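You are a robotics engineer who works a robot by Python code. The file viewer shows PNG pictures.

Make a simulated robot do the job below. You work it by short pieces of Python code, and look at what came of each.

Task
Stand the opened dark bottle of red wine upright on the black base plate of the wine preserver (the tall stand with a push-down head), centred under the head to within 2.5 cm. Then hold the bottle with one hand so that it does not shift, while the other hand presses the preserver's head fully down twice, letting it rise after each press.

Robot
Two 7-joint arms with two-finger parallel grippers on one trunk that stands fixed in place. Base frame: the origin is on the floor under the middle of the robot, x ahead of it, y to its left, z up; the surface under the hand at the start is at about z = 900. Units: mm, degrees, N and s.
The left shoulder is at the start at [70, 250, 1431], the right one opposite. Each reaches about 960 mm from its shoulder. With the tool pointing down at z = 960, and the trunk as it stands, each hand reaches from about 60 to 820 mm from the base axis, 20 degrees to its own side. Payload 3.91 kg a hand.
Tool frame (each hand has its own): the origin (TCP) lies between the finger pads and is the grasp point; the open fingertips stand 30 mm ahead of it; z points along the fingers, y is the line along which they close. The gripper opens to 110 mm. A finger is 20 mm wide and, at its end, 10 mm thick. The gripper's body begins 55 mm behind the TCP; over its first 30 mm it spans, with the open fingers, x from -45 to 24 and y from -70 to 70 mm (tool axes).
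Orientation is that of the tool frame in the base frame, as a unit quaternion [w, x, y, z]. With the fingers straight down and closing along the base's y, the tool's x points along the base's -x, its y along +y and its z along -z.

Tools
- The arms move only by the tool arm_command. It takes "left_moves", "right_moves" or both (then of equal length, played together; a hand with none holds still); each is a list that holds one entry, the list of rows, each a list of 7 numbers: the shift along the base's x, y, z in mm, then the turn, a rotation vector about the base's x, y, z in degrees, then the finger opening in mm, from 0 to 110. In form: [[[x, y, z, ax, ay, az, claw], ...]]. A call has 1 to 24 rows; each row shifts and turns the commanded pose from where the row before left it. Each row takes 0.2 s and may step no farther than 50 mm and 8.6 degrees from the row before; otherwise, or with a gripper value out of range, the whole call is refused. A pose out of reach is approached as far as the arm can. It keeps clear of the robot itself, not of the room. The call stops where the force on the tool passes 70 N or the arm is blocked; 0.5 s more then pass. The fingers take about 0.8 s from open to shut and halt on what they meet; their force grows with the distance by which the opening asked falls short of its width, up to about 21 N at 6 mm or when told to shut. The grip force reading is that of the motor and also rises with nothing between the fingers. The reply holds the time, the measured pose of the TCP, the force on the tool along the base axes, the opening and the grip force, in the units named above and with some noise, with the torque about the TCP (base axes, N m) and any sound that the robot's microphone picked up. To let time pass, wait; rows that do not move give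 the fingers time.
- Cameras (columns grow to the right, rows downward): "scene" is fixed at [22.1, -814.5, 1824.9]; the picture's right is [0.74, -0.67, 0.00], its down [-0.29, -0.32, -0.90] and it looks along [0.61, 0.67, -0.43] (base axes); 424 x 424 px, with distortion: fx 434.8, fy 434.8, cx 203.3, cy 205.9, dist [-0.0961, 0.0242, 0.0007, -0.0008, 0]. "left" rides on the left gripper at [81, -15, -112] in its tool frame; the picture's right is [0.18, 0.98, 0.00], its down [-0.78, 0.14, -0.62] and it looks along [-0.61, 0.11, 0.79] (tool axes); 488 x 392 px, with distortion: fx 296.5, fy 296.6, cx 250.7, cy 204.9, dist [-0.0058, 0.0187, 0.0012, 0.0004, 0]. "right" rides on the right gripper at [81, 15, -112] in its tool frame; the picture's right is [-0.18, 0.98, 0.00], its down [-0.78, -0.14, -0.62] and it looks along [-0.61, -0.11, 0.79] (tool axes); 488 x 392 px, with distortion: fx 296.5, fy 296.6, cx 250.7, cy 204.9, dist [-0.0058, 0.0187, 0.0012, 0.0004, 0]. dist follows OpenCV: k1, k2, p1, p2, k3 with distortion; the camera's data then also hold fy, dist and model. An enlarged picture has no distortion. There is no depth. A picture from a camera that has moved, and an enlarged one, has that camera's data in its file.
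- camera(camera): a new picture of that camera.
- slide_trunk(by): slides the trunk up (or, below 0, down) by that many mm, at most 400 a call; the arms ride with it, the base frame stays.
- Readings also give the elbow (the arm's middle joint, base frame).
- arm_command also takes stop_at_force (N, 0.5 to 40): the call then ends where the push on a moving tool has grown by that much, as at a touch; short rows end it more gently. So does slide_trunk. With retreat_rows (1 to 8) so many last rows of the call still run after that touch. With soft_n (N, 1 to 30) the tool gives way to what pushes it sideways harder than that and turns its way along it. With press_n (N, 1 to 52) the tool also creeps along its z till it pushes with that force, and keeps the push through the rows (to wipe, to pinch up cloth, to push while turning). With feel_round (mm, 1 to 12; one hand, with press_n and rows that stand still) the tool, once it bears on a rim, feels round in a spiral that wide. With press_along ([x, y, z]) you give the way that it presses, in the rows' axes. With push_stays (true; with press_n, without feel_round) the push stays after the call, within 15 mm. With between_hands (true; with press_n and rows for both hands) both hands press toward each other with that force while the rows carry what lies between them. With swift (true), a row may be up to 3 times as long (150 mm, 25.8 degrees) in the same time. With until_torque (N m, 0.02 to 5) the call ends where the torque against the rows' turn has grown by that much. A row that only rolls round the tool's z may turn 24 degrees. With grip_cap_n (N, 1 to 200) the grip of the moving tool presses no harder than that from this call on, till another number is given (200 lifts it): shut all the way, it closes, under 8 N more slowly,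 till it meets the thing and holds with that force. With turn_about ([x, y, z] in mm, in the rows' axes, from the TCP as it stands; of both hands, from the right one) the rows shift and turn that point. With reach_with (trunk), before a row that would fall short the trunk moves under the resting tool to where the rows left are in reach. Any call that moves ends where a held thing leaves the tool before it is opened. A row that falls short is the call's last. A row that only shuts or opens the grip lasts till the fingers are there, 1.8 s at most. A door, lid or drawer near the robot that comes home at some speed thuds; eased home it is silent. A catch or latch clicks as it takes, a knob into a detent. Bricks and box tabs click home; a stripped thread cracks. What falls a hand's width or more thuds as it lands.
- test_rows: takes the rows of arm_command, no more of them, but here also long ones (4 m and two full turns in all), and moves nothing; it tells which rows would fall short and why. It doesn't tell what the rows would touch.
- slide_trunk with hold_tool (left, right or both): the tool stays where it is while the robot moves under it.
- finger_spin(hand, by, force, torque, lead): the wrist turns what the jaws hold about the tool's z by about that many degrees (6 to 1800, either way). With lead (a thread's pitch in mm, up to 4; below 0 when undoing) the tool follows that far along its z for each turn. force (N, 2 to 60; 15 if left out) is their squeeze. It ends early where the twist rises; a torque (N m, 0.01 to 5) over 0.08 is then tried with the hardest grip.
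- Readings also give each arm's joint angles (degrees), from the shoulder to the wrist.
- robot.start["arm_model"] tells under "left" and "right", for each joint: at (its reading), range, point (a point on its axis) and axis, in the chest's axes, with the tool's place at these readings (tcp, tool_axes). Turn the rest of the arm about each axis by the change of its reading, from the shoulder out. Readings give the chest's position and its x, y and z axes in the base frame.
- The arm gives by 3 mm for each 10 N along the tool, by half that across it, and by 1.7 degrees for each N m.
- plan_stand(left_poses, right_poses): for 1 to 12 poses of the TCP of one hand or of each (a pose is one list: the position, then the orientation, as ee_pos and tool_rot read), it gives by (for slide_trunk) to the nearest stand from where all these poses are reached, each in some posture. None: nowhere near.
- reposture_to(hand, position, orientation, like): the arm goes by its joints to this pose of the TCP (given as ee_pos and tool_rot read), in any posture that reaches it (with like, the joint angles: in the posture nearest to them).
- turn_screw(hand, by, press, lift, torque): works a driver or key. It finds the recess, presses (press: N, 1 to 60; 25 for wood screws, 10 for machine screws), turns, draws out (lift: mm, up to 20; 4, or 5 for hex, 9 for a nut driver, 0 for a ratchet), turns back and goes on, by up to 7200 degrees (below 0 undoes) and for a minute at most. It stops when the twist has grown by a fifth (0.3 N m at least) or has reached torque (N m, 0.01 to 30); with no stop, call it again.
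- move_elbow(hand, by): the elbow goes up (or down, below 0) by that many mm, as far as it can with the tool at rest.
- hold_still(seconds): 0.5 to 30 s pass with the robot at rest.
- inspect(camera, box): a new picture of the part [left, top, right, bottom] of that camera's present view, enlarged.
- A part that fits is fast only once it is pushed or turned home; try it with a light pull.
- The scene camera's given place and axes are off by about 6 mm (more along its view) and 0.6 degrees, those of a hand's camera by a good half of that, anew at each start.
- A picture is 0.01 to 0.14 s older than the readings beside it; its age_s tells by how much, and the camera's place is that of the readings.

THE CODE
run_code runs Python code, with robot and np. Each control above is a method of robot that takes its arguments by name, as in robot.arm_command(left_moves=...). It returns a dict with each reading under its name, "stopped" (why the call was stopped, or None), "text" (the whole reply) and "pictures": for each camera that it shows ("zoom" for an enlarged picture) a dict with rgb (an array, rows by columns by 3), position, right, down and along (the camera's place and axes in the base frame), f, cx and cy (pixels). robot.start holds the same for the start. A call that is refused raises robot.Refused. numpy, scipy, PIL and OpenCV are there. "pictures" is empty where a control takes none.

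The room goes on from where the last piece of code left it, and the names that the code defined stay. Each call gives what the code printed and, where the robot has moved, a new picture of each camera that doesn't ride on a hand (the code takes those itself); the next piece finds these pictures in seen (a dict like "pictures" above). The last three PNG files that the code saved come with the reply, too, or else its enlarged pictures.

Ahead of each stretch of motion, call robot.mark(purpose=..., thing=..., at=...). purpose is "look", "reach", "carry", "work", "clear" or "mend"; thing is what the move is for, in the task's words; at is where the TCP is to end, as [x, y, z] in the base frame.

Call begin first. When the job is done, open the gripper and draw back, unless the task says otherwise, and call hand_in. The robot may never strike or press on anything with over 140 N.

Request:
begin()

```text
The code runs in /workdir/runs/start0.
t: 0.0
left_ee_pos: [550.0, 12.5, 1614.1]
left_tool_rot: [0.0, -0.001, 1.0, 0.0]
left_wrist_force: [-0.9, -0.3, 0.0]
left_ft_torque: [-0.01, -0.03, 0.01]
left_width: 110.0
left_grip_force: 0.0
left_joint angles: [123.1, 12.3, -81.3, 71.1, 117.6, -113.6, 67.3]
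left_elbow: [398.6, 314.6, 1650.3]
right_ee_pos: [391.8, -314.9, 1588.5]
right_tool_rot: [0.001, 0.0, 1.0, 0.001]
right_wrist_force: [-0.5, 0.7, -0.1]
right_ft_torque: [0.0, 0.01, 0.01]
right_width: 110.1
right_grip_force: 0.1
right_joint angles: [-6.8, 129.4, 43.4, 109.9, -40.8, 101.4, -136.5]
right_elbow: [116.0, -551.6, 1693.3]
trunk travel left (down, up): [-866.0, 74.0]
chest position: [4.1, -0.8, 1430.4]
chest axes: [[1.0, 0.0, -0.0032], [0.0, 1.0, 0.0012], [0.0032, -0.0012, 1.0]]
at 0 s; pictures: scene
```

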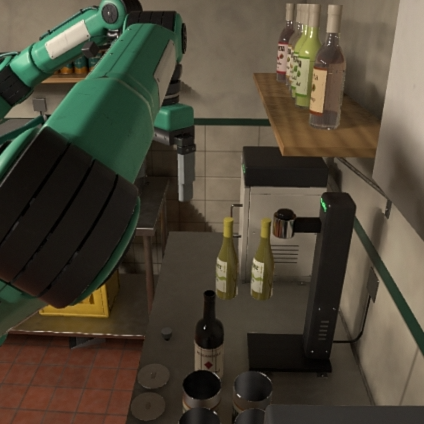

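```python
from PIL import Image
import json
def save(p,name,s=2):
    im=Image.fromarray(p['rgb']); im=im.resize((im.width*s,im.height*s),Image.LANCZOS); im.save(name)
print(robot.start.keys())
print(robot.start['arm_model'])
P={}
for c in ['scene','left','right']:
    r=robot.camera(camera=c)
    P[c]=r['pictures'][c]
    print({k:v for k,v in P[c].items() if k!='rgb'})
    save(P[c],c+'.png')
```

```text
dict_keys(['stopped', 'text', 't', 'left_ee_pos', 'left_tool_rot', 'left_wrist_force', 'left_ft_torque', 'left_width', 'left_grip_force', 'left_joint angles', 'left_elbow', 'right_ee_pos', 'right_tool_rot', 'right_wrist_force', 'right_ft_torque', 'right_width', 'right_grip_force', 'right_joint angles', 'right_elbow', 'trunk travel left (down, up)', 'chest position', 'chest axes', 'pictures', 'arm_model'])
{'left': {'at': [123.12, 12.34, -81.26, 71.13, 117.58, -113.61, 67.26], 'range': [[-66.0, 170.0], [-23.0, 147.0], [-147.0, 147.0], [2.0, 144.0], [-164.0, 164.0], [-115.0, 115.0], [-172.0, 172.0]], 'point': [[65.4, 176.1, 0.3], [65.4, 251.7, 0.2], [163.4, 277.4, 64.6], [393.9, 318.1, 219.6], [450.4, 228.5, 276.0], [539.0, 16.1, 377.8], [539.4, 16.0, 322.8]], 'axis': [[0.0, -1.0, 0.0012], [-0.5491, 0.001, 0.8358], [-0.8165, -0.2143, -0.5361], [0.5698, -0.1493, -0.8081], [-0.3522, 0.8441, -0.4043], [-0.9219, -0.3874, -0.0056], [-0.0068, 0.0017, 1.0]], 'slides': [False, False, False, False, False, False, False], 'tcp': [540.3, 15.8, 187.8], 'tool_axes': [[-1.0, -0.001, -0.0068], [-0.001, 1.0, -0.0017], [0.0068, -0.0017, -1.0]]}, 'right': {'at': [-6.77, 129.4, 43.39, 109.91, -40.79, 101.45, -136.55], 'range': [[-66.0, 170.0], [-23.0, 147.0], [-147.0, 147.0], [2.0, 144.0], [-164.0, 164.0], [-115.0, 115.0], [-172.0, 172.0]], 'point': [[65.4, -172.7, 0.7], [65.4, -248.3, 0.8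], [74.2, -340.9, 76.6], [110.2, -548.4, 262.3], [201.1, -480.2, 301.1], [380.1, -310.8, 351.9], [380.4, -310.8, 296.9]], 'axis': [[0.0, -1.0, 0.0012], [-0.9934, 0.0001, 0.1148], [0.0729, -0.772, 0.6314], [-0.618, 0.462, 0.6361], [0.7112, 0.6734, 0.2019], [-0.6868, 0.7268, -0.005], [0.006, -0.0012, -1.0]], 'slides': [False, False, False, False, False, False, False], 'tcp': [381.2, -311.0, 161.9], 'tool_axes': [[-1.0, 0.0013, -0.006], [0.0013, 1.0, -0.0012], [0.006, -0.0012, -1.0]]}}
{'position': array([  22.1, -814.5, 1824.9]), 'right': array([ 0.7401, -0.6725,  0.    ]), 'down': array([-0.2914, -0.3207, -0.9013]), 'along': array([ 0.6061,  0.667 , -0.4333]), 'f': 434.8, 'cx': 203.3, 'cy': 205.9, 'fy': 434.8, 'dist': array([-0.0961,  0.0242,  0.0007, -0.0008,  0.    ]), 'model': 'radial', 'age_s': 0.087}
{'position': array([ 470. ,   -2.2, 1726.4]), 'right': array([-1.792e-01,  9.838e-01,  6.000e-04]), 'down': array([0.7749, 0.1407, 0.6162]), 'along': array([ 0.6062,  0.1109, -0.7876]), 'f': 296.5, 'cx': 250.7, 'cy': 204.9, 'fy': 296.6, 'dist': array([-0.0058,  0.0187,  0.0012,  0.0004,  0.    ]), 'model': 'radial', 'age_s': 0.116}
{'position': array([ 309.2, -300.1, 1701.6]), 'right': array([0.1791, 0.9839, 0.0015]), 'down': array([ 0.7747, -0.1419,  0.6162]), 'along': array([ 0.6065, -0.1092, -0.7876]), 'f': 296.5, 'cx': 250.7, 'cy': 204.9, 'fy': 296.6, 'dist': array([-0.0058,  0.0187,  0.0012,  0.0004,  0.    ]), 'model': 'radial', 'age_s': 0.105}
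at 0 s; pictures: scene.png, left.png, right.png
```

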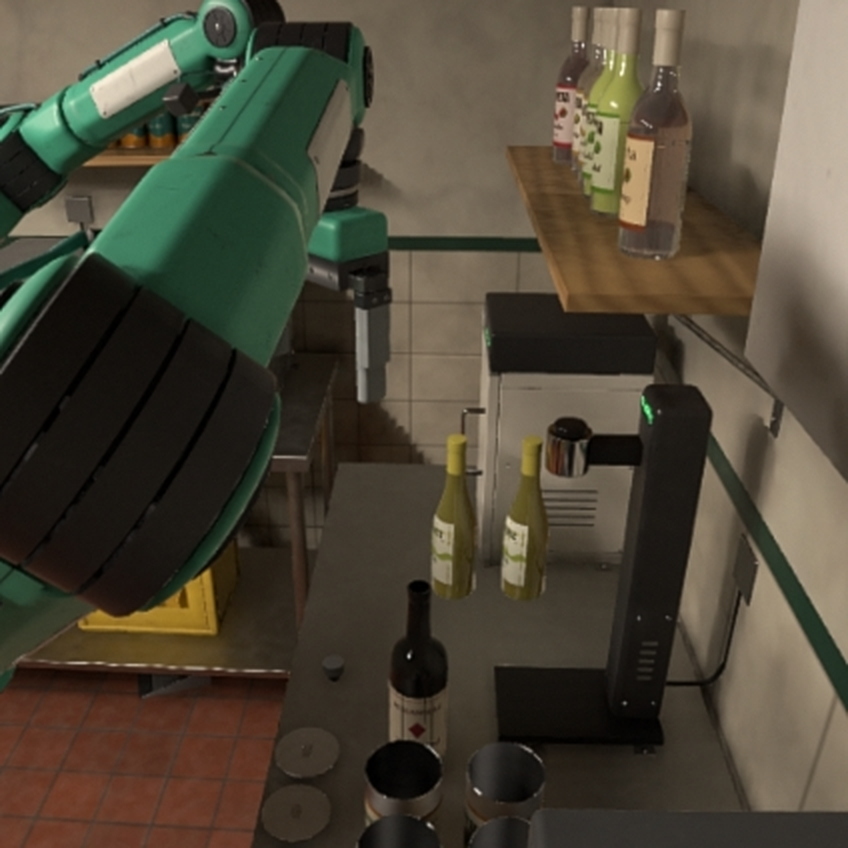

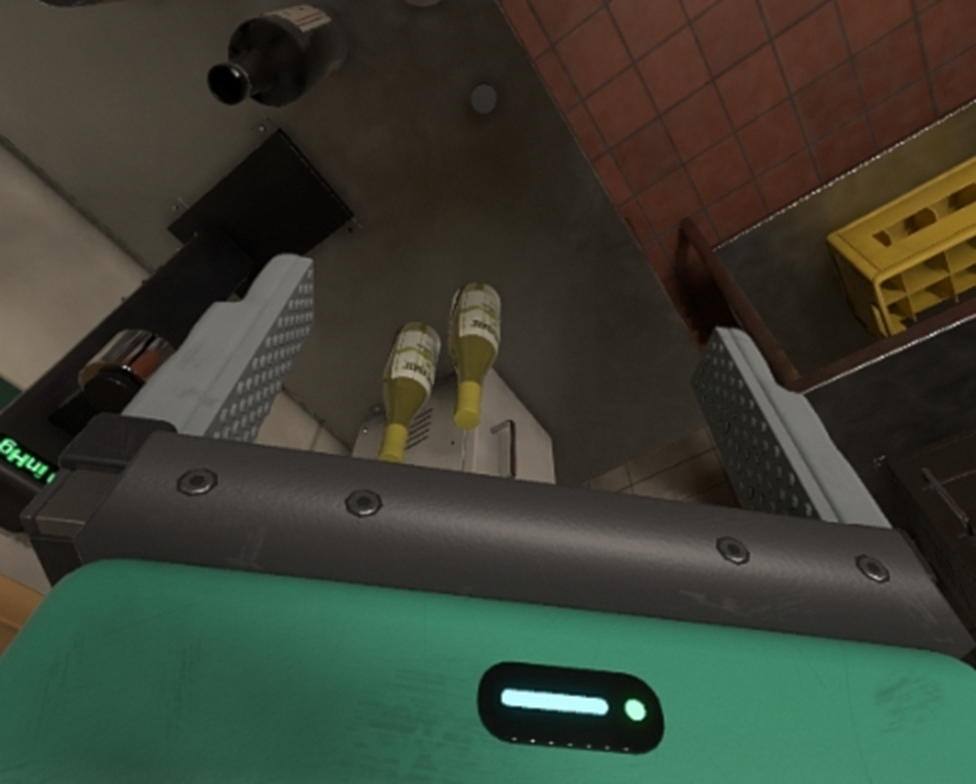

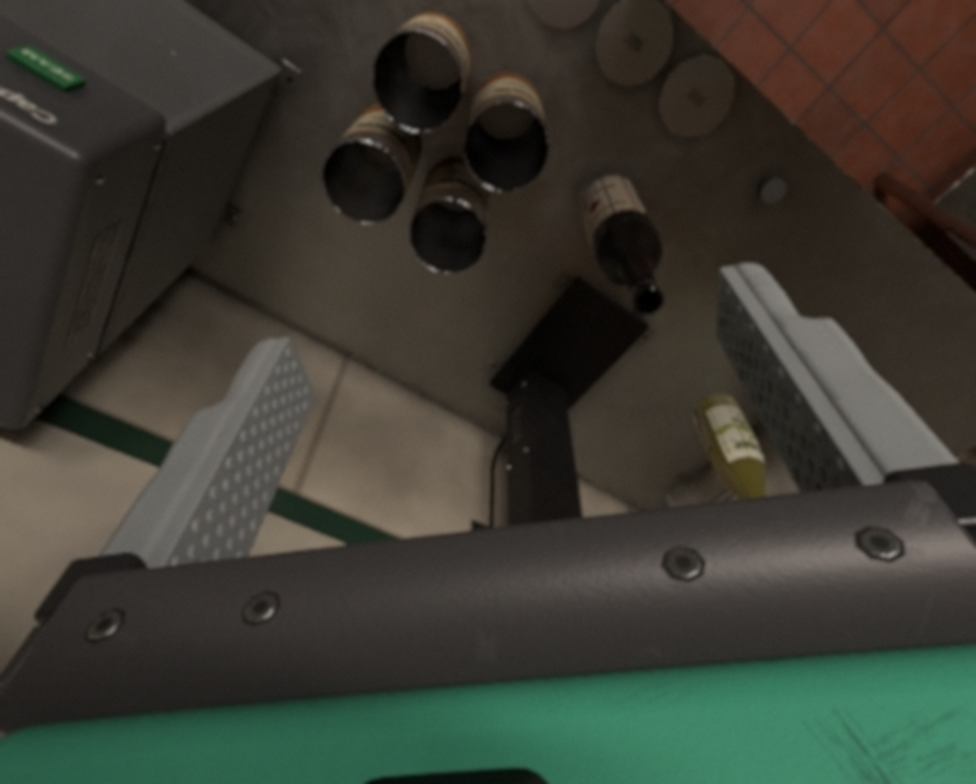

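```python
import cv2
def zoom(c,box,name):
    r=robot.inspect(camera=c,box=box); p=r['pictures']['zoom']
    print(name,p['rgb'].shape,{k:v for k,v in p.items() if k!='rgb'})
    im=p['rgb'].astype(float)/255
    im=(im**0.65*255).astype(np.uint8)
    s=2
    Image.fromarray(im).resize((im.shape[1]*s,im.shape[0]*s),Image.LANCZOS).save(name+'.png')
    return p
Z={}
Z['s1']=zoom('scene',[250,175,370,295],'s1')
Z['s2']=zoom('scene',[170,270,350,424],'s2')
Z['l1']=zoom('left',[60,0,210,150],'l1')
```

```text
s1 (424, 424, 3) {'position': array([  22.1, -814.5, 1824.9]), 'right': array([ 0.7401, -0.6725,  0.    ]), 'down': array([-0.2914, -0.3207, -0.9013]), 'along': array([ 0.6061,  0.667 , -0.4333]), 'f': 1498.1, 'cx': -161.3, 'cy': 109.8, 'age_s': 0.087}
s2 (424, 424, 3) {'position': array([  22.1, -814.5, 1824.9]), 'right': array([ 0.7401, -0.6725,  0.    ]), 'down': array([-0.2914, -0.3207, -0.9013]), 'along': array([ 0.6061,  0.667 , -0.4333]), 'f': 990.9, 'cx': 77.5, 'cy': -105.4, 'age_s': 0.087}
l1 (392, 488, 3) {'position': array([ 470. ,   -2.2, 1726.4]), 'right': array([-1.792e-01,  9.838e-01,  6.000e-04]), 'down': array([0.7749, 0.1407, 0.6162]), 'along': array([ 0.6062,  0.1109, -0.7876]), 'f': 773.6, 'cx': 545.9, 'cy': 534.9, 'age_s': 0.116}
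at 0 s; pictures: s1.png, s2.png, l1.png
```

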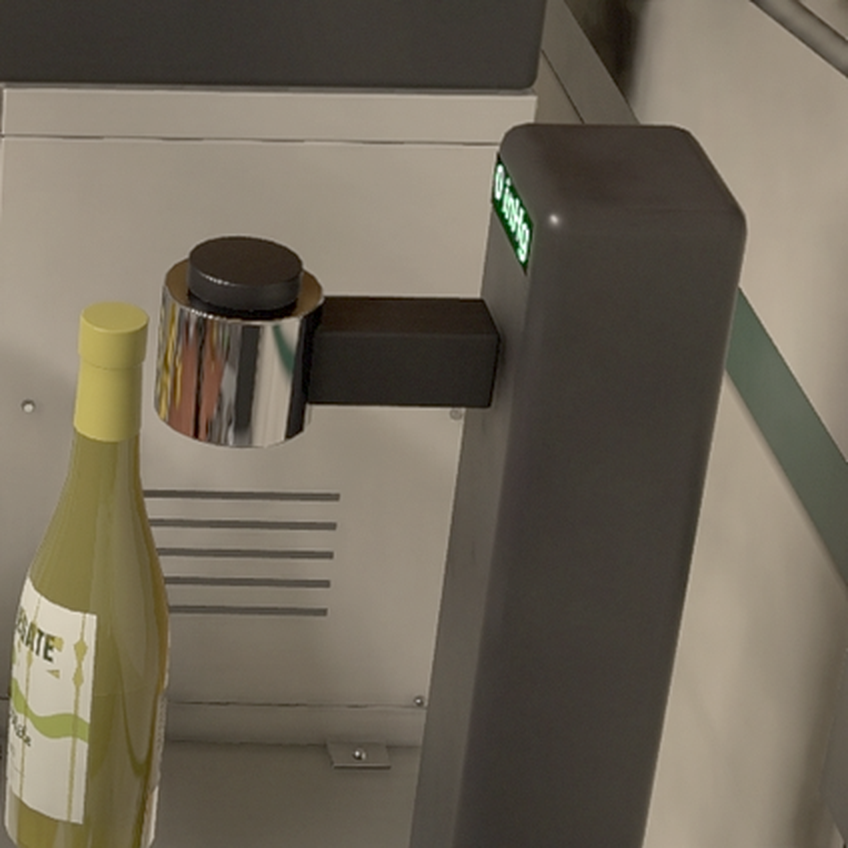

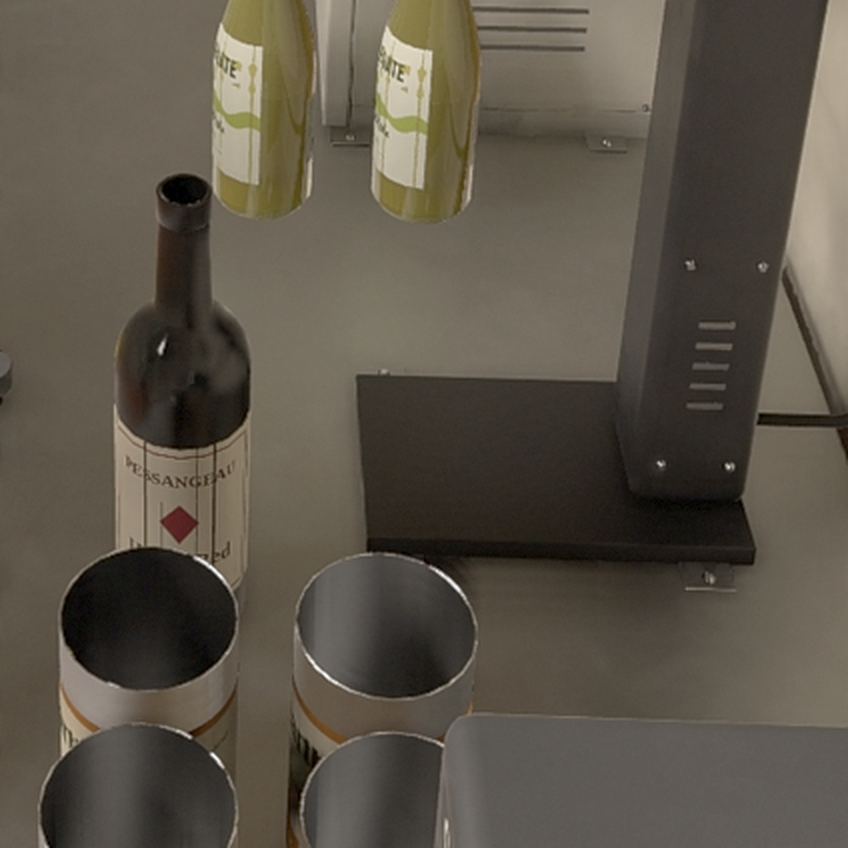

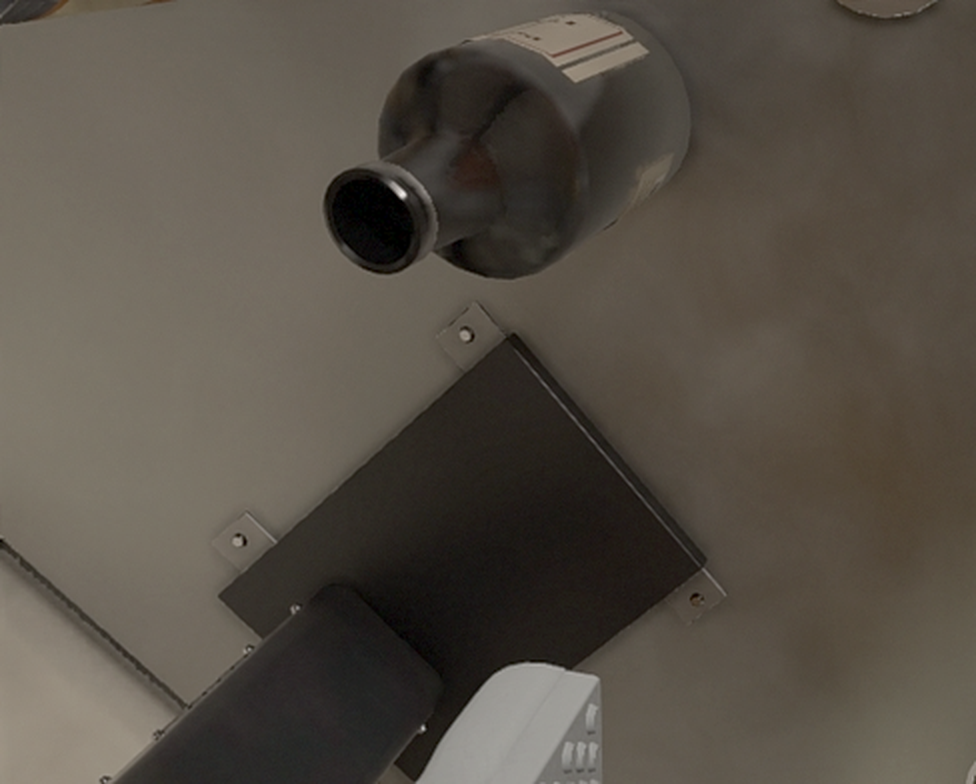

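```python
Z['l2']=zoom('left',[0,140,130,260],'l2')
Z['r1']=zoom('right',[230,70,370,220],'r1')
Z['r2']=zoom('right',[150,0,400,150],'r2')
```

```text
l2 (392, 488, 3) {'position': array([ 470. ,   -2.2, 1726.4]), 'right': array([-1.792e-01,  9.838e-01,  6.000e-04]), 'down': array([0.7749, 0.1407, 0.6162]), 'along': array([ 0.6062,  0.1109, -0.7876]), 'f': 967.4, 'cx': 837.8, 'cy': 212.1, 'age_s': 0.116}
r1 (392, 488, 3) {'position': array([ 309.2, -300.1, 1701.6]), 'right': array([0.1791, 0.9839, 0.0015]), 'down': array([ 0.7747, -0.1419,  0.6162]), 'along': array([ 0.6065, -0.1092, -0.7876]), 'f': 772.7, 'cx': 115.4, 'cy': 352.2, 'age_s': 0.105}
r2 (392, 488, 3) {'position': array([ 309.2, -300.1, 1701.6]), 'right': array([0.1791, 0.9839, 0.0015]), 'down': array([ 0.7747, -0.1419,  0.6162]), 'along': array([ 0.6065, -0.1092, -0.7876]), 'f': 578.4, 'cx': 196.7, 'cy': 402.0, 'age_s': 0.105}
at 0 s; pictures: l2.png, r1.png, r2.png
```

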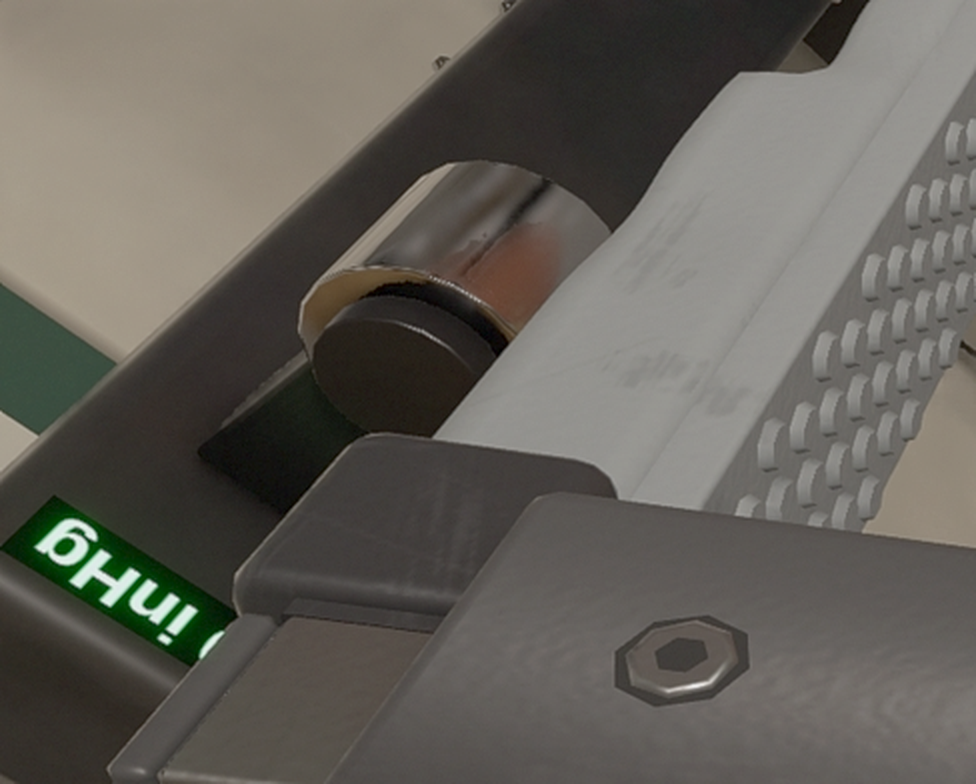

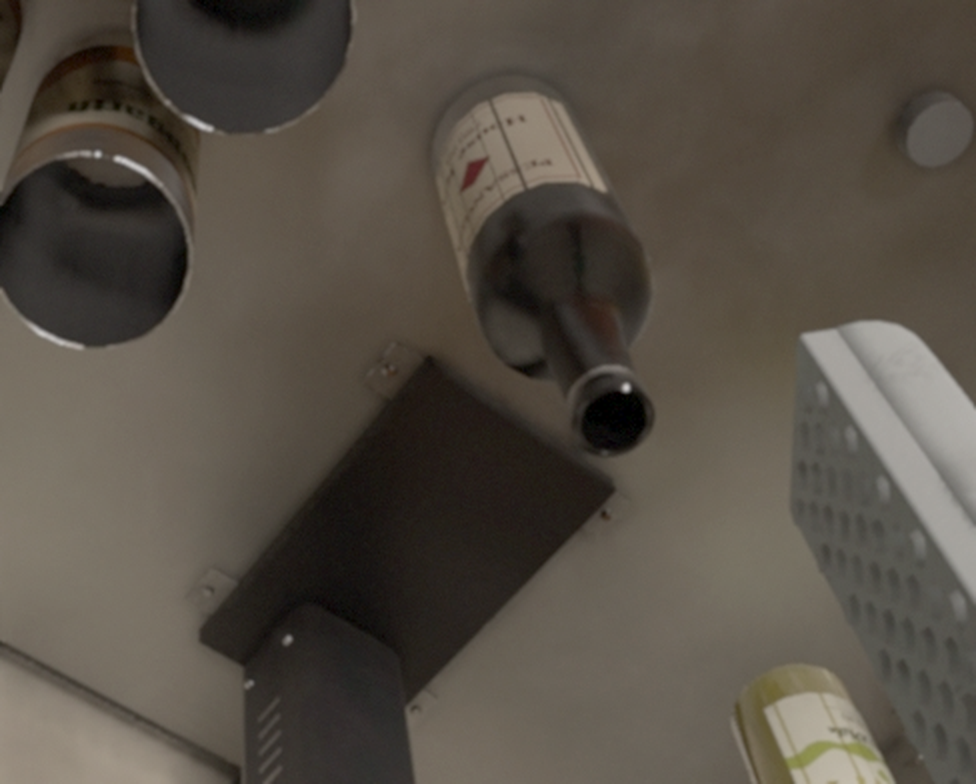

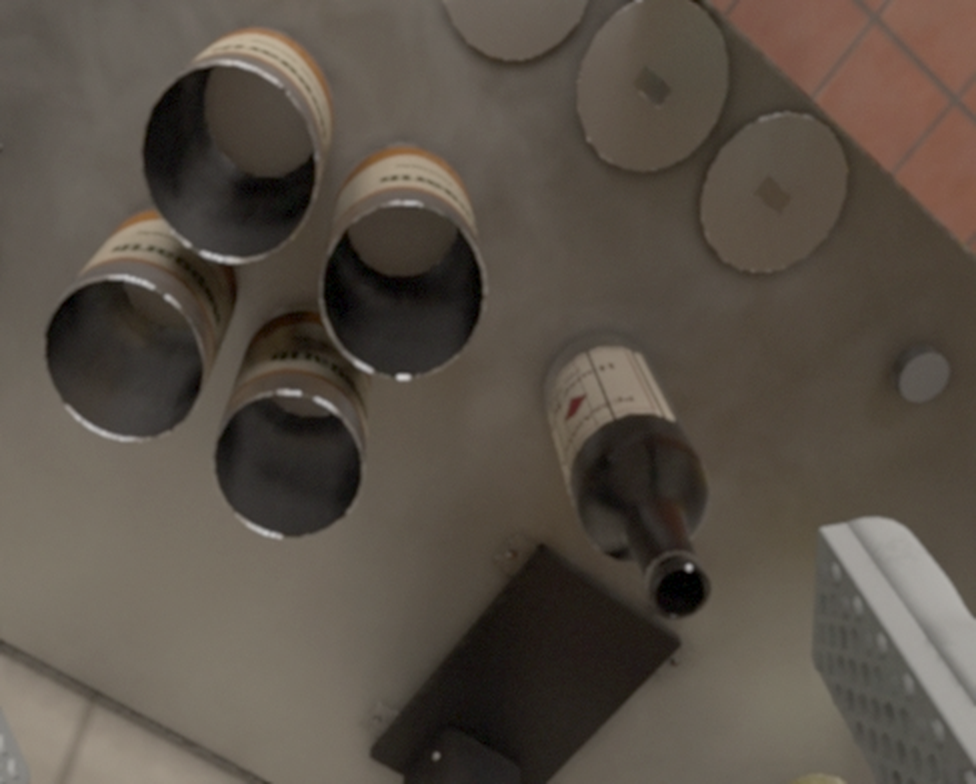

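```python
np.set_printoptions(precision=1,suppress=True)
def ray(p,u,v,s=2):
    u=(u+0.5)/s-0.5; v=(v+0.5)/s-0.5
    x=(u-p['cx'])/p['f']; y=(v-p['cy'])/p.get('fy',p['f'])
    if 'dist' in p:
        K=np.array([[p['f'],0,p['cx']],[0,p['fy'],p['cy']],[0,0,1.]])
        x,y=cv2.undistortPoints(np.array([[[u,v]]],float),K,np.array(p['dist'],float)).ravel()
    d=p['right']*x+p['down']*y+p['along']
    return np.array(p['position'],float),d/np.linalg.norm(d)
def tri(*rs):
    A=np.zeros((3,3));b=np.zeros(3)
    for o,d in rs:
        M=np.eye(3)-np.outer(d,d);A+=M;b+=M@o
    X=np.linalg.solve(A,b)
    return X,np.array([np.linalg.norm(np.cross(X-o,d)) for o,d in rs])
def onz(r,z):
    o,d=r; return o+d*(z-o[2])/d[2]
def proj(p,X,s=2):
    X=np.atleast_2d(X)-p['position']
    x=X@p['right']/(X@p['along']); y=X@p['down']/(X@p['along'])
    if 'dist' in p:
        k1,k2,p1,p2,k3=p['dist']; r2=x*x+y*y; k=1+k1*r2+k2*r2*r2
        x,y=x*k+2*p1*x*y+p2*(r2+2*x*x), y*k+p1*(r2+2*y*y)+2*p2*x*y
    return (np.stack([x*p['f']+p['cx'],y*p.get('fy',p['f'])+p['cy']],1)+.5)*s-.5
print('mouth',tri(ray(Z['s2'],183,189),ray(Z['l1'],373,220),ray(Z['r1'],614,414)))
print('mouth LR',tri(ray(Z['l1'],373,220),ray(Z['r1'],614,414)))
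print('plate near front',tri(ray(Z['s2'],367,538),ray(Z['l1'],508,338),ray(Z['r1'],431,361)))
print('plate far front',tri(ray(Z['s2'],357,375),ray(Z['l1'],701,568),ray(Z['r1'],615,490)))
print('plate near back',tri(ray(Z['s2'],755,547),ray(Z['l1'],218,596),ray(Z['r1'],199,640)))
print('bolt nb',tri(ray(Z['s2'],709,577),ray(Z['l1'],238,541),ray(Z['r1'],208,591)))
print('bolt ff',tri(ray(Z['s2'],384,372),ray(Z['l1'],697,600),ray(Z['r1'],605,514)))
print('head top',tri(ray(Z['s1'],245,262),ray(Z['l2'],397,381)))
print('stopper',tri(ray(P['scene'],333,662),ray(P['left'],483,98),ray(Z['r1'],936,130)))
print('can rim1',tri(ray(Z['s2'],149,618),ray(Z['r2'],403,289)))
print('can rim2',tri(ray(Z['s2'],387,625),ray(Z['r2'],289,464)))
print('green1 top',tri(ray(P['scene'],457,439),ray(P['left'],466,417)))
print('green1 base',onz(ray(Z['s2'],261,192),900),onz(ray(Z['s2'],421,195),900))
print('counter edge',onz(ray(P['scene'],337,463),900),onz(ray(P['scene'],252,840),900),onz(ray(P['left'],497,0),900),onz(ray(P['left'],690,330),900))
print('bottle base',onz(ray(Z['l1'],612,105),900),onz(ray(Z['r1'],508,150),900))
```

```text
mouth (array([ 595.4, -205.8, 1191. ]), array([1.9, 2. , 3.2]))
mouth LR (array([ 598. , -207.2, 1183.2]), array([1., 1.]))
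plate near front (array([ 703.5, -253.6,  906.2]), array([2. , 2.6, 4. ]))
plate far front (array([ 801.7, -156.2,  908.7]), array([1.5, 2.1, 3.4]))
plate near back (array([ 864.8, -415.4,  909.5]), array([2.8, 4.5, 5.3]))
bolt nb (array([ 836.2, -404.7,  898.4]), array([2.1, 3.9, 4.8]))
bolt ff (array([ 824. , -160.2,  899.5]), array([1.8, 2.7, 4. ]))
head top (array([ 798.1, -253.6, 1356.8]), array([1.7, 1.7]))
stopper (array([614.8,   0.9, 927.3]), array([1.4, 1.2, 2. ]))
can rim1 (array([ 463.5, -322.9, 1081.2]), array([1., 1.]))
can rim2 (array([ 541.4, -400.5, 1082.5]), array([0.8, 0.8]))
green1 top (array([ 898.7,   33.8, 1192.5]), array([0.6, 0.6]))
green1 base [902.1  35.1 900. ] [989.  -48.8 900. ]
counter edge [1029.8  522.8  900. ] [ 359.8 -159.9  900. ] [518.5   1.3 900. ] [891.6 381.1 900. ]
bottle base [ 595.7 -201.2  900. ] [ 595.6 -206.4  900. ]
at 0 s; pictures: none, as the robot has not moved
```

```python
Z['s3']=zoom('scene',[240,40,424,224],'s3')
Z['s4']=zoom('scene',[255,195,325,265],'s4')
Z['l3']=zoom('left',[0,190,110,330],'l3')
print('wall foot',onz(ray(Z['l1'],0,540),900),onz(ray(Z['l1'],185,706),900),onz(ray(Z['r1'],0,643),900),onz(ray(Z['r1'],235,772),900),onz(ray(P['scene'],745,810),900))
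print('col top',tri(ray(Z['s1'],528,270),ray(Z['l2'],52,497)),tri(ray(Z['s1'],533,222),ray(Z['l2'],2,550)))
print('arm root',tri(ray(Z['s1'],498,335),ray(Z['l2'],197,452)))
```

```text
s3 (424, 424, 3) {'position': array([  22.1, -814.5, 1824.9]), 'right': array([ 0.7, -0.7,  0. ]), 'down': array([-0.3, -0.3, -0.9]), 'along': array([ 0.6,  0.7, -0.4]), 'f': 955.3, 'cx': -80.9, 'cy': 381.4, 'age_s': 0.087}
s4 (424, 424, 3) {'position': array([  22.1, -814.5, 1824.9]), 'right': array([ 0.7, -0.7,  0. ]), 'down': array([-0.3, -0.3, -0.9]), 'along': array([ 0.6,  0.7, -0.4]), 'f': 2593.9, 'cx': -309.2, 'cy': 66.8, 'age_s': 0.087}
l3 (392, 488, 3) {'position': array([ 470. ,   -2.2, 1726.4]), 'right': array([-0.2,  1. ,  0. ]), 'down': array([0.8, 0.1, 0.6]), 'along': array([ 0.6,  0.1, -0.8]), 'f': 830.1, 'cx': 718.9, 'cy': 42.2, 'age_s': 0.116}
wall foot [ 856.3 -524.8  900. ] [ 938.4 -444.3  900. ] [ 850.5 -547.5  900. ] [ 984.1 -419.2  900. ] [ 846.5 -551.1  900. ]
col top (array([ 841.7, -337.1, 1368.6]), array([3.1, 3.1])) (array([ 842. , -336.7, 1386.8]), array([2.6, 2.6]))
arm root (array([ 850.6, -324.2, 1336.3]), array([2.3, 2.3]))
at 0 s; pictures: s3.png, s4.png, l3.png
```

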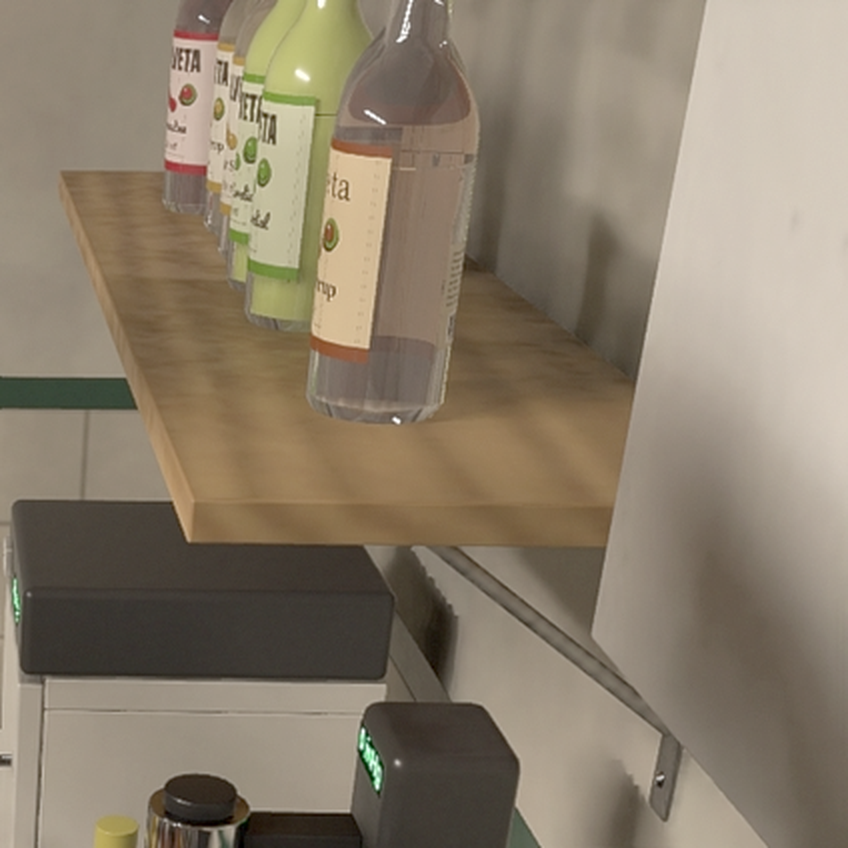

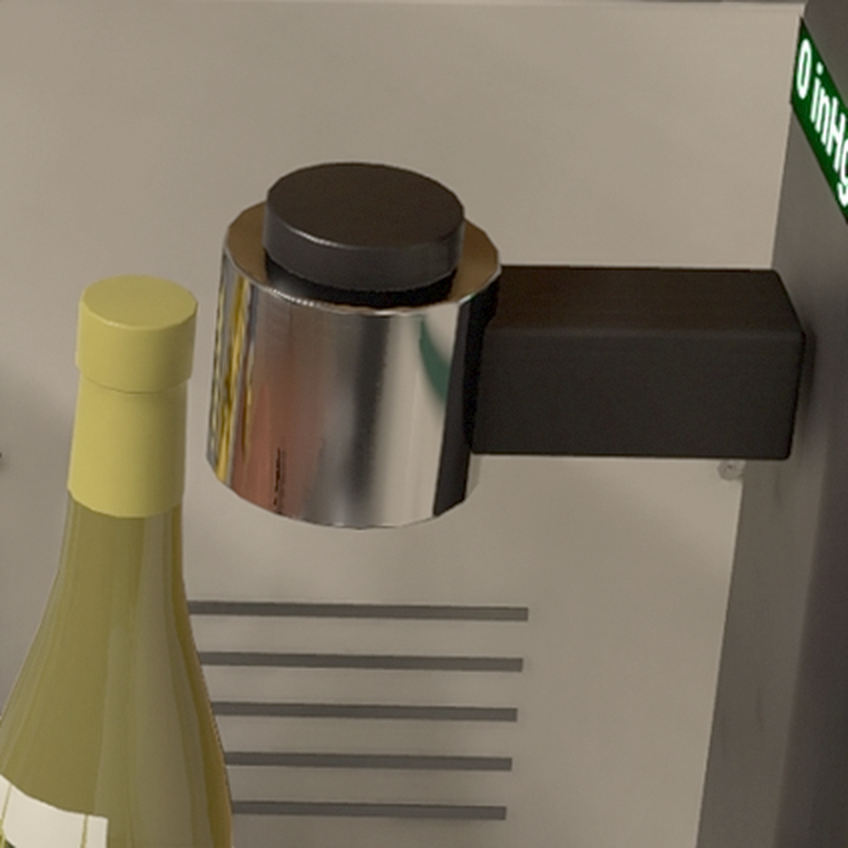

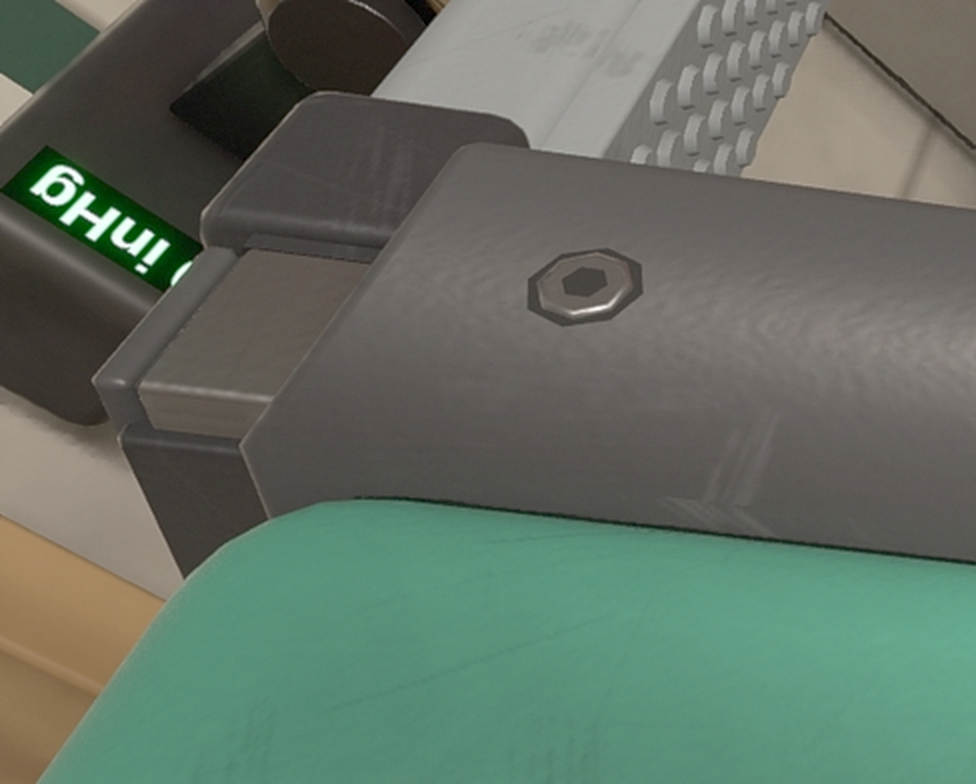

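```python
W=np.array([0.712,-0.702,0]);W/=np.linalg.norm(W);U=np.array([-W[1],W[0],0])
def onpl(r,n,c):
    o,d=r; return o+d*(c-o@n)/(d@n)
def uw(X): return np.array([X@U,X@W,X[2]])
for q in [(856.3,-524.8,900),(938.4,-444.3,900),(850.5,-547.5,900),(984,-419,900),(798,-254,1357),(596,-205,900),(463.5,-323,1081),(541,-400,1081),(900,35,900),(989,-49,900),(615,1,900),(518,1,900),(891.6,381,900),(70,-250,1431),(70,250,1431)]: print(q,uw(np.array(q)))
a=onpl(ray(Z['s3'],470,255),W,983);b=onpl(ray(Z['s3'],635,380),W,983);print('shelf back',a,b)
zs=(a[2]+b[2])/2
for px in [(193,502),(61,171),(612,506)]:
    X=onz(ray(Z['s3'],*px),zs);print(X,uw(X))
for px in [(0,517),(163,600),(0,643),(100,692)]:
    X=onz(ray(Z['l3'],*px),zs);print('l3',X,uw(X))
print('bracket',uw(onpl(ray(Z['s3'],662,780),W,983)))
print('board',uw(onpl(ray(Z['s3'],592,635),W,975)))
# head sizes
H=np.array([798,-254,1357.]);dep=(H-Z['s4']['position'])@Z['s4']['along'];k=dep/Z['s4']['f']/2
print('cap dia',200*k,'body dia',278*k)
for z in [1357,1345,1340,1300,1290,1280]: print(z,proj(Z['s4'],np.array([798,-254,z])-30*U))
B=np.array([596,-205,1050.]);dep=(B-Z['s2']['position'])@Z['s2']['along'];k=dep/Z['s2']['f']/2
print('bottle dia',135*k)
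for z in [900,950,1000,1050,1080,1100,1120,1191]: print(z,proj(Z['s2'],np.array([596,-205,z])))
print('machine',tri(ray(P['scene'],535,812),ray(P['right'],165,125)),onz(ray(P['right'],280,68),900),onz(ray(P['right'],190,268),900))
```

```text
(856.3, -524.8, 900) [227.5 978.2 900. ]
(938.4, -444.3, 900) [342.5 980.2 900. ]
(850.5, -547.5, 900) [207.3 990.  900. ]
(984, -419, 900) [392.5 994.9 900. ]
(798, -254, 1357) [ 379.4  746.6 1357. ]
(596, -205, 900) [272.5 568.3 900. ]
(463.5, -323, 1081) [  95.4  556.8 1081. ]
(541, -400, 1081) [  95.   666.1 1081. ]
(900, 35, 900) [656.8 616.3 900. ]
(989, -49, 900) [659.5 738.7 900. ]
(615, 1, 900) [432.5 437.2 900. ]
(518, 1, 900) [364.4 368.2 900. ]
(891.6, 381, 900) [897.3 367.4 900. ]
(70, -250, 1431) [-128.9  225.4 1431. ]
(70, 250, 1431) [ 227.2 -125.7 1431. ]
shelf back [1293.1  -88.6 1559.9] [1044.8 -340.4 1559.5]
[ 692.  -313.1 1559.7] [ 262.9  712.6 1559.7]
[1370.6  371.4 1559.7] [1226.7  715.3 1559.7]
[ 825.4 -442.1 1559.7] [ 264.7  898.2 1559.7]
l3 [ 725.7 -189.3 1559.7] [ 374.7  649.7 1559.7]
l3 [ 744.9 -170.1 1559.7] [ 401.9  649.8 1559.7]
l3 [ 763.2 -201.3 1559.7] [ 392.5  684.8 1559.7]
l3 [ 776.3 -189.  1559.7] [ 410.4  685.5 1559.7]
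bracket [ 353.   983.  1382.2]
board [ 464.4  975.  1419.3]
cap dia 40.358824935425424 body dia 56.09876666024134
1357 [[379.5 280.9]]
1345 [[374.5 334.9]]
1340 [[372.4 357.2]]
1300 [[356.  532.6]]
1290 [[351.9 575.5]]
1280 [[348.  618.1]]
bottle dia 74.2603174386921
900 [[181.  597.6]]
950 [[181.5 534.3]]
1000 [[182.  468.4]]
1050 [[182.5 400. ]]
1080 [[182.8 357.6]]
1100 [[183.1 328.8]]
1120 [[183.3 299.5]]
1191 [[184.1 191.5]]
machine (array([ 375.2, -544.8, 1278. ]), array([16.6, 16.6])) [ 373.6 -577.3  900. ] [ 588.1 -807.8  900. ]
at 0 s; pictures: none, as the robot has not moved
```

```python
from scipy.spatial.transform import Rotation as Rot, Slerp
def q2R(q): return Rot.from_quat([q[1],q[2],q[3],q[0]])
def R2q(R):
    x,y,z,w=R.as_quat(); return [w,x,y,z]
def ori(head,tilt):
    h,t=np.radians([head,tilt])
    z=np.array([np.cos(h)*np.cos(t),np.sin(h)*np.cos(t),-np.sin(t)]); y=np.array([-np.sin(h),np.cos(h),0]); x=np.cross(y,z)
    return Rot.from_matrix(np.stack([x,y,z],1))
from math import comb
def bez(pts,t):
    n=len(pts)-1; return sum(comb(n,i)*np.outer((1-t)**(n-i)*t**i,p) for i,p in enumerate(pts))
def ease(n,a=0.25):
    t=(np.arange(n)+.5)/n; v=np.minimum(1,np.minimum(t,1-t)/a); return np.r_[0,np.cumsum(v)/v.sum()].clip(0,1)
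def mkrows(pts,R0,R1,n,g0,g1=None,rend=1.0):
    g1=g0 if g1 is None else g1
    tt=np.linspace(0,1,400);C=bez([np.array(p,float) for p in pts],tt);L=np.r_[0,np.cumsum(np.linalg.norm(np.diff(C,axis=0),axis=1))]
    s=ease(n);X=np.stack([np.interp(s*L[-1],L,C[:,i]) for i in range(3)],1)
    rv=(R1*R0.inv()).as_rotvec(degrees=True); sr=np.clip(s/rend,0,1)
    return [[*map(float,X[i+1]-X[i]),*map(float,rv*(sr[i+1]-sr[i])),float(g0+(g1-g0)*sr[i+1])] for i in range(n)]
def chk(rows):
    a=np.array(rows);print(len(rows),'max step',np.linalg.norm(a[:,:3],axis=1).max().round(1),'max turn',np.linalg.norm(a[:,3:6],axis=1).max().round(1))
S=robot.start
def pose(h,r): return np.array(r[h+'_ee_pos'],float),q2R(r[h+'_tool_rot'])
pr,Rr=pose('right',S);pl,Rl=pose('left',S)
Bxy=np.array([596,-205.5]);Rg=ori(-25,15);dg=Rg.apply([0,0,1])
G=np.r_[Bxy,1055]-3*dg;PG=G-105*dg
rows1=mkrows([pr,[420,-190,1330],PG-60*dg+[0,0,40],PG],Rr,Rg,17,110,rend=0.9);chk(rows1)
ext=[[*(G-PG),0,0,0,110],[0,0,35,0,0,0,70],[202,-49,0,0,0,0,70],[0,0,-25,0,0,0,70]]
print(robot.test_rows(right_moves=[rows1+ext])['text'])
Rp=ori(-40,40);dp=Rp.apply([0,0,1]);T=H+[0,0,25]-28*dp
rowsL=mkrows([pl,[600,-60,1480],T-[60,-50,-10],T],Rl,Rp,14,110,0);chk(rowsL)
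print(robot.test_rows(left_moves=[rowsL+[[0,0,-120,0,0,0,0]]])['text'])
```

```text
17 max step 43.2 max turn 6.8
right hand would fall short: row 8, 9, 10, 11, 12, 13, 14, 15, 16, 17, 18, 19, 20, 21 (row 8: joint 4 at its end (1 is at the shoulder); short by 33.0 mm and 5.0 degrees; another posture of the arm reaches the last pose; with reach_with the robot looks for a place from which the rows are in reach)
14 max step 39.2 max turn 6.0
every row is in reach
at 0 s; pictures: scene
```

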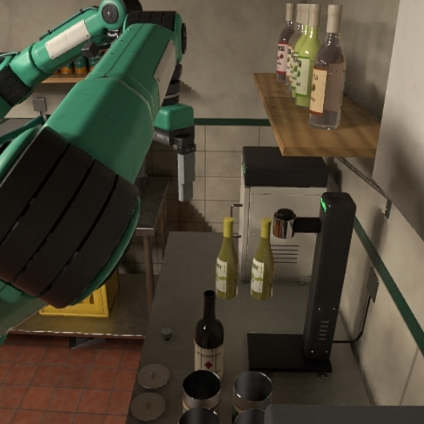

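```python
AM=S['arm_model']
def fk(h,q,r=S):
    m=AM[h];Rc=np.array(r['chest axes']).T;pc=np.array(r['chest position'])
    R=np.eye(3);t=np.zeros(3);pts=[];axs=[]
    for i in range(7):
        p=R@np.array(m['point'][i])+t;a=R@np.array(m['axis'][i]);a/=np.linalg.norm(a)
        pts.append(Rc@p+pc);axs.append(Rc@a)
        Ri=Rot.from_rotvec(a*np.radians(q[i]-m['at'][i])).as_matrix()
        R=Ri@R;t=Ri@(t-p)+p
    return Rc@(R@np.array(m['tcp'])+t)+pc,Rot.from_matrix(Rc@R@np.array(m['tool_axes']).T),np.array(pts),np.array(axs)
for h in ['left','right']:
    o=fk(h,S[h+'_joint angles']);print(o[0],o[2][3],o[2][5])
def ik(h,q,p,R,it=40):
    q=np.array(q,float);lim=np.array(AM[h]['range'])
    for _ in range(it):
        x,Rx,pts,axs=fk(h,q);e=np.r_[(p-x)/300,(R*Rx.inv()).as_rotvec()]
        J=np.r_[np.cross(axs,x-pts).T/300,axs.T]
        q=np.clip(q+np.degrees(J.T@np.linalg.solve(J@J.T+1e-3*np.eye(6),e)),lim[:,0],lim[:,1])
    return q,np.linalg.norm(e[:3])*300
def sim(h,rows,r=S,q=None):
    p,R=pose(h,r);q=r[h+'_joint angles'] if q is None else q
    for i,w in enumerate(rows):
        p=p+w[:3];R=Rot.from_rotvec(w[3:6],degrees=True)*R;q,e=ik(h,q,p,R);o=fk(h,q)
        print(i+1,p.round(),'q',q.round(),'el',o[2][3].round(),'wr',o[2][5].round(),round(e))
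def mkrows(pts,R0,R1,n,g0,g1=None,rend=1.0,rbeg=0.,rpow=1.):
    g1=g0 if g1 is None else g1
    tt=np.linspace(0,1,400);C=bez([np.array(p,float) for p in pts],tt);L=np.r_[0,np.cumsum(np.linalg.norm(np.diff(C,axis=0),axis=1))]
    s=ease(n);X=np.stack([np.interp(s*L[-1],L,C[:,i]) for i in range(3)],1)
    rv=(R1*R0.inv()).as_rotvec(degrees=True); sr=np.clip((s-rbeg)/(rend-rbeg),0,1)**rpow
    return [[*map(float,X[i+1]-X[i]),*map(float,rv*(sr[i+1]-sr[i])),float(np.clip(g0+(g1-g0)*sr[i+1],0,110))] for i in range(n)]
Rg=ori(-22,20);dg=Rg.apply([0,0,1])
G=np.r_[Bxy,1055]-3*dg;PG=G-95*dg
rows1=mkrows([pr,[480,-190,1400],PG-35*dg+[0,0,70],PG],Rr,Rg,18,110,rpow=1.4);chk(rows1)
ext=[[*(G-PG),0,0,0,110],[0,0,35,0,0,0,70],[202,-49,0,0,0,0,70],[0,0,-25,0,0,0,70]]
print(robot.test_rows(right_moves=[rows1+ext])['text'])
sim('right',rows1+ext)
sim('left',rowsL+[[0,0,-120,0,0,0,0]])
```

```text
[ 545.1   14.5 1616.1] [ 398.8  316.8 1649. ] [ 544.6   14.5 1806.1]
[ 386.1 -311.9 1590.6] [ 115.3 -549.5 1691.7] [ 385.5 -312.  1780.6]
18 max step 40.1 max turn 7.0
right hand would fall short: row 13, 14, 15, 16, 17, 18, 19, 20, 21, 22 (row 13: joint 1, 2 at its end (1 is at the shoulder); short by 38.0 mm and 6.0 degrees; another posture of the arm reaches the last pose; with reach_with the robot looks for a place from which the rows are in reach)
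1 [ 393. -313. 1585.] q [  -8.  129.   43.  110.  -42.  101. -137.] el [ 120. -549. 1691.] wr [ 393. -313. 1775.] 0
2 [ 398. -306. 1575.] q [  -9.  130.   43.  111.  -42.   98. -136.] el [ 124. -547. 1692.] wr [ 396. -306. 1765.] 0
3 [ 406. -295. 1557.] q [ -10.  131.   43.  113.  -44.   95. -135.] el [ 131. -544. 1694.] wr [ 399. -294. 1747.] 0
4 [ 416. -280. 1531.] q [ -12.  132.   43.  116.  -46.   89. -132.] el [ 140. -539. 1697.] wr [ 402. -278. 1721.] 0
5 [ 427. -263. 1497.] q [ -14.  133.   42.  120.  -51.   81. -127.] el [ 153. -531. 1702.] wr [ 402. -258. 1685.] 0
6 [ 438. -246. 1462.] q [ -16.  136.   41.  124.  -56.   73. -121.] el [ 167. -520. 1709.] wr [ 400. -238. 1648.] 0
7 [ 447. -231. 1426.] q [ -19.  139.   39.  128.  -64.   65. -113.] el [ 184. -503. 1718.] wr [ 395. -219. 1608.] 0
8 [ 456. -218. 1389.] q [ -21.  143.   36.  132.  -73.   57. -103.] el [ 204. -478. 1730.] wr [ 389. -202. 1566.] 0
9 [ 463. -206. 1352.] q [-27. 147.  36. 135. -87.  54. -87.] el [ 239. -457. 1728.] wr [ 381. -184. 1522.] 0
10 [ 470. -195. 1314.] q [ -38.  147.   41.  138. -104.   61.  -72.] el [ 290. -456. 1693.] wr [ 372. -168. 1474.] 0
11 [ 477. -186. 1275.] q [ -50.  147.   46.  139. -119.   71.  -61.] el [ 343. -455. 1639.] wr [ 364. -153. 1424.] 0
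12 [ 482. -179. 1236.] q [ -65.  147.   52.  138. -132.   84.  -55.] el [ 386. -454. 1565.] wr [ 355. -139. 1372.] 0
13 [ 488. -173. 1197.] q [ -66.  147.   47.  137. -143.   90.  -44.] el [ 389. -455. 1558.] wr [ 364. -152. 1346.] 56
14 [ 494. -169. 1158.] q [ -66.  147.   42.  135. -151.   98.  -34.] el [ 389. -456. 1557.] wr [ 375. -166. 1325.] 122
15 [ 500. -169. 1127.] q [ -66.  147.   39.  133. -156.  105.  -27.] el [ 389. -456. 1556.] wr [ 385. -178. 1311.] 176
16 [ 505. -169. 1105.] q [ -66.  147.   37.  131. -158.  110.  -22.] el [ 389. -457. 1555.] wr [ 393. -186. 1302.] 214
17 [ 509. -170. 1093.] q [ -66.  147.   35.  130. -160.  113.  -20.] el [ 388. -457. 1555.] wr [ 400. -191. 1297.] 236
18 [ 511. -171. 1089.] q [ -66.  147.   35.  130. -160.  114.  -19.] el [ 388. -457. 1555.] wr [ 402. -193. 1295.] 244
19 [ 593. -204. 1056.] q [ -66.  147.   31.  117. -164.   99.  -23.] el [ 388. -458. 1554.] wr [ 478. -229. 1277.] 249
20 [ 593. -204. 1091.] q [ -66.  147.   33.  119. -163.   97.  -27.] el [ 388. -458. 1554.] wr [ 471. -217. 1285.] 210
21 [ 795. -253. 1091.] q [ -66.  147.   33.   88. -162.   68.  -36.] el [ 388. -458. 1554.] wr [ 639. -306. 1328.] 264
22 [ 795. -253. 1066.] q [ -66.  147.   32.   88. -164.   69.  -34.] el [ 388. -458. 1554.] wr [ 640. -314. 1323.] 291
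1 [ 552.   10. 1609.] q [ 122.   12.  -82.   71.  117. -113.   66.] el [ 402.  314. 1646.] wr [ 550.   11. 1799.] 0
2 [ 557.    2. 1596.] q [ 121.   12.  -82.   72.  115. -110.   65.] el [ 405.  314. 1640.] wr [ 549.    5. 1786.] 0
3 [ 568.  -12. 1574.] q [ 120.   12.  -82.   75.  111. -105.   64.] el [ 412.  313. 1630.] wr [ 549.   -4. 1763.] 0
4 [ 585.  -33. 1546.] q [117.  11. -83.  77. 106. -99.  61.] el [ 420.  308. 1616.] wr [ 552.  -19. 1732.] 0
5 [ 603.  -56. 1520.] q [115.  10. -84.  77. 101. -93.  58.] el [ 429.  299. 1602.] wr [ 557.  -34. 1702.] 0
6 [ 624.  -80. 1496.] q [113.   8. -85.  77.  96. -87.  56.] el [ 436.  288. 1587.] wr [ 565.  -49. 1674.] 0
7 [ 646. -104. 1474.] q [111.   6. -86.  76.  92. -81.  53.] el [ 443.  274. 1573.] wr [ 575.  -64. 1646.] 0
8 [ 669. -130. 1455.] q [108.   4. -87.  73.  87. -75.  49.] el [ 449.  258. 1557.] wr [ 587.  -80. 1620.] 0
9 [ 693. -155. 1438.] q [106.   1. -88.  69.  83. -69.  45.] el [ 454.  240. 1542.] wr [ 602.  -96. 1594.] 0
10 [ 718. -181. 1423.] q [104.  -2. -89.  64.  80. -63.  41.] el [ 457.  219. 1525.] wr [ 620. -111. 1570.] 0
11 [ 745. -207. 1411.] q [101.  -5. -89.  58.  78. -57.  35.] el [ 458.  194. 1508.] wr [ 640. -127. 1547.] 0
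12 [ 765. -226. 1404.] q [ 99.  -8. -89.  52.  77. -52.  29.] el [ 457.  172. 1495.] wr [ 656. -138. 1532.] 0
13 [ 777. -237. 1401.] q [ 98. -11. -88.  47.  78. -49.  25.] el [ 455.  157. 1487.] wr [ 666. -145. 1525.] 0
14 [ 782. -240. 1400.] q [ 98. -11. -88.  45.  78. -48.  23.] el [ 454.  152. 1485.] wr [ 670. -147. 1522.] 0
15 [ 782. -240. 1280.] q [ 89. -11. -95.  48.  71. -40.  29.] el [ 459.  157. 1425.] wr [ 670. -147. 1402.] 0
at 0 s; pictures: scene
```

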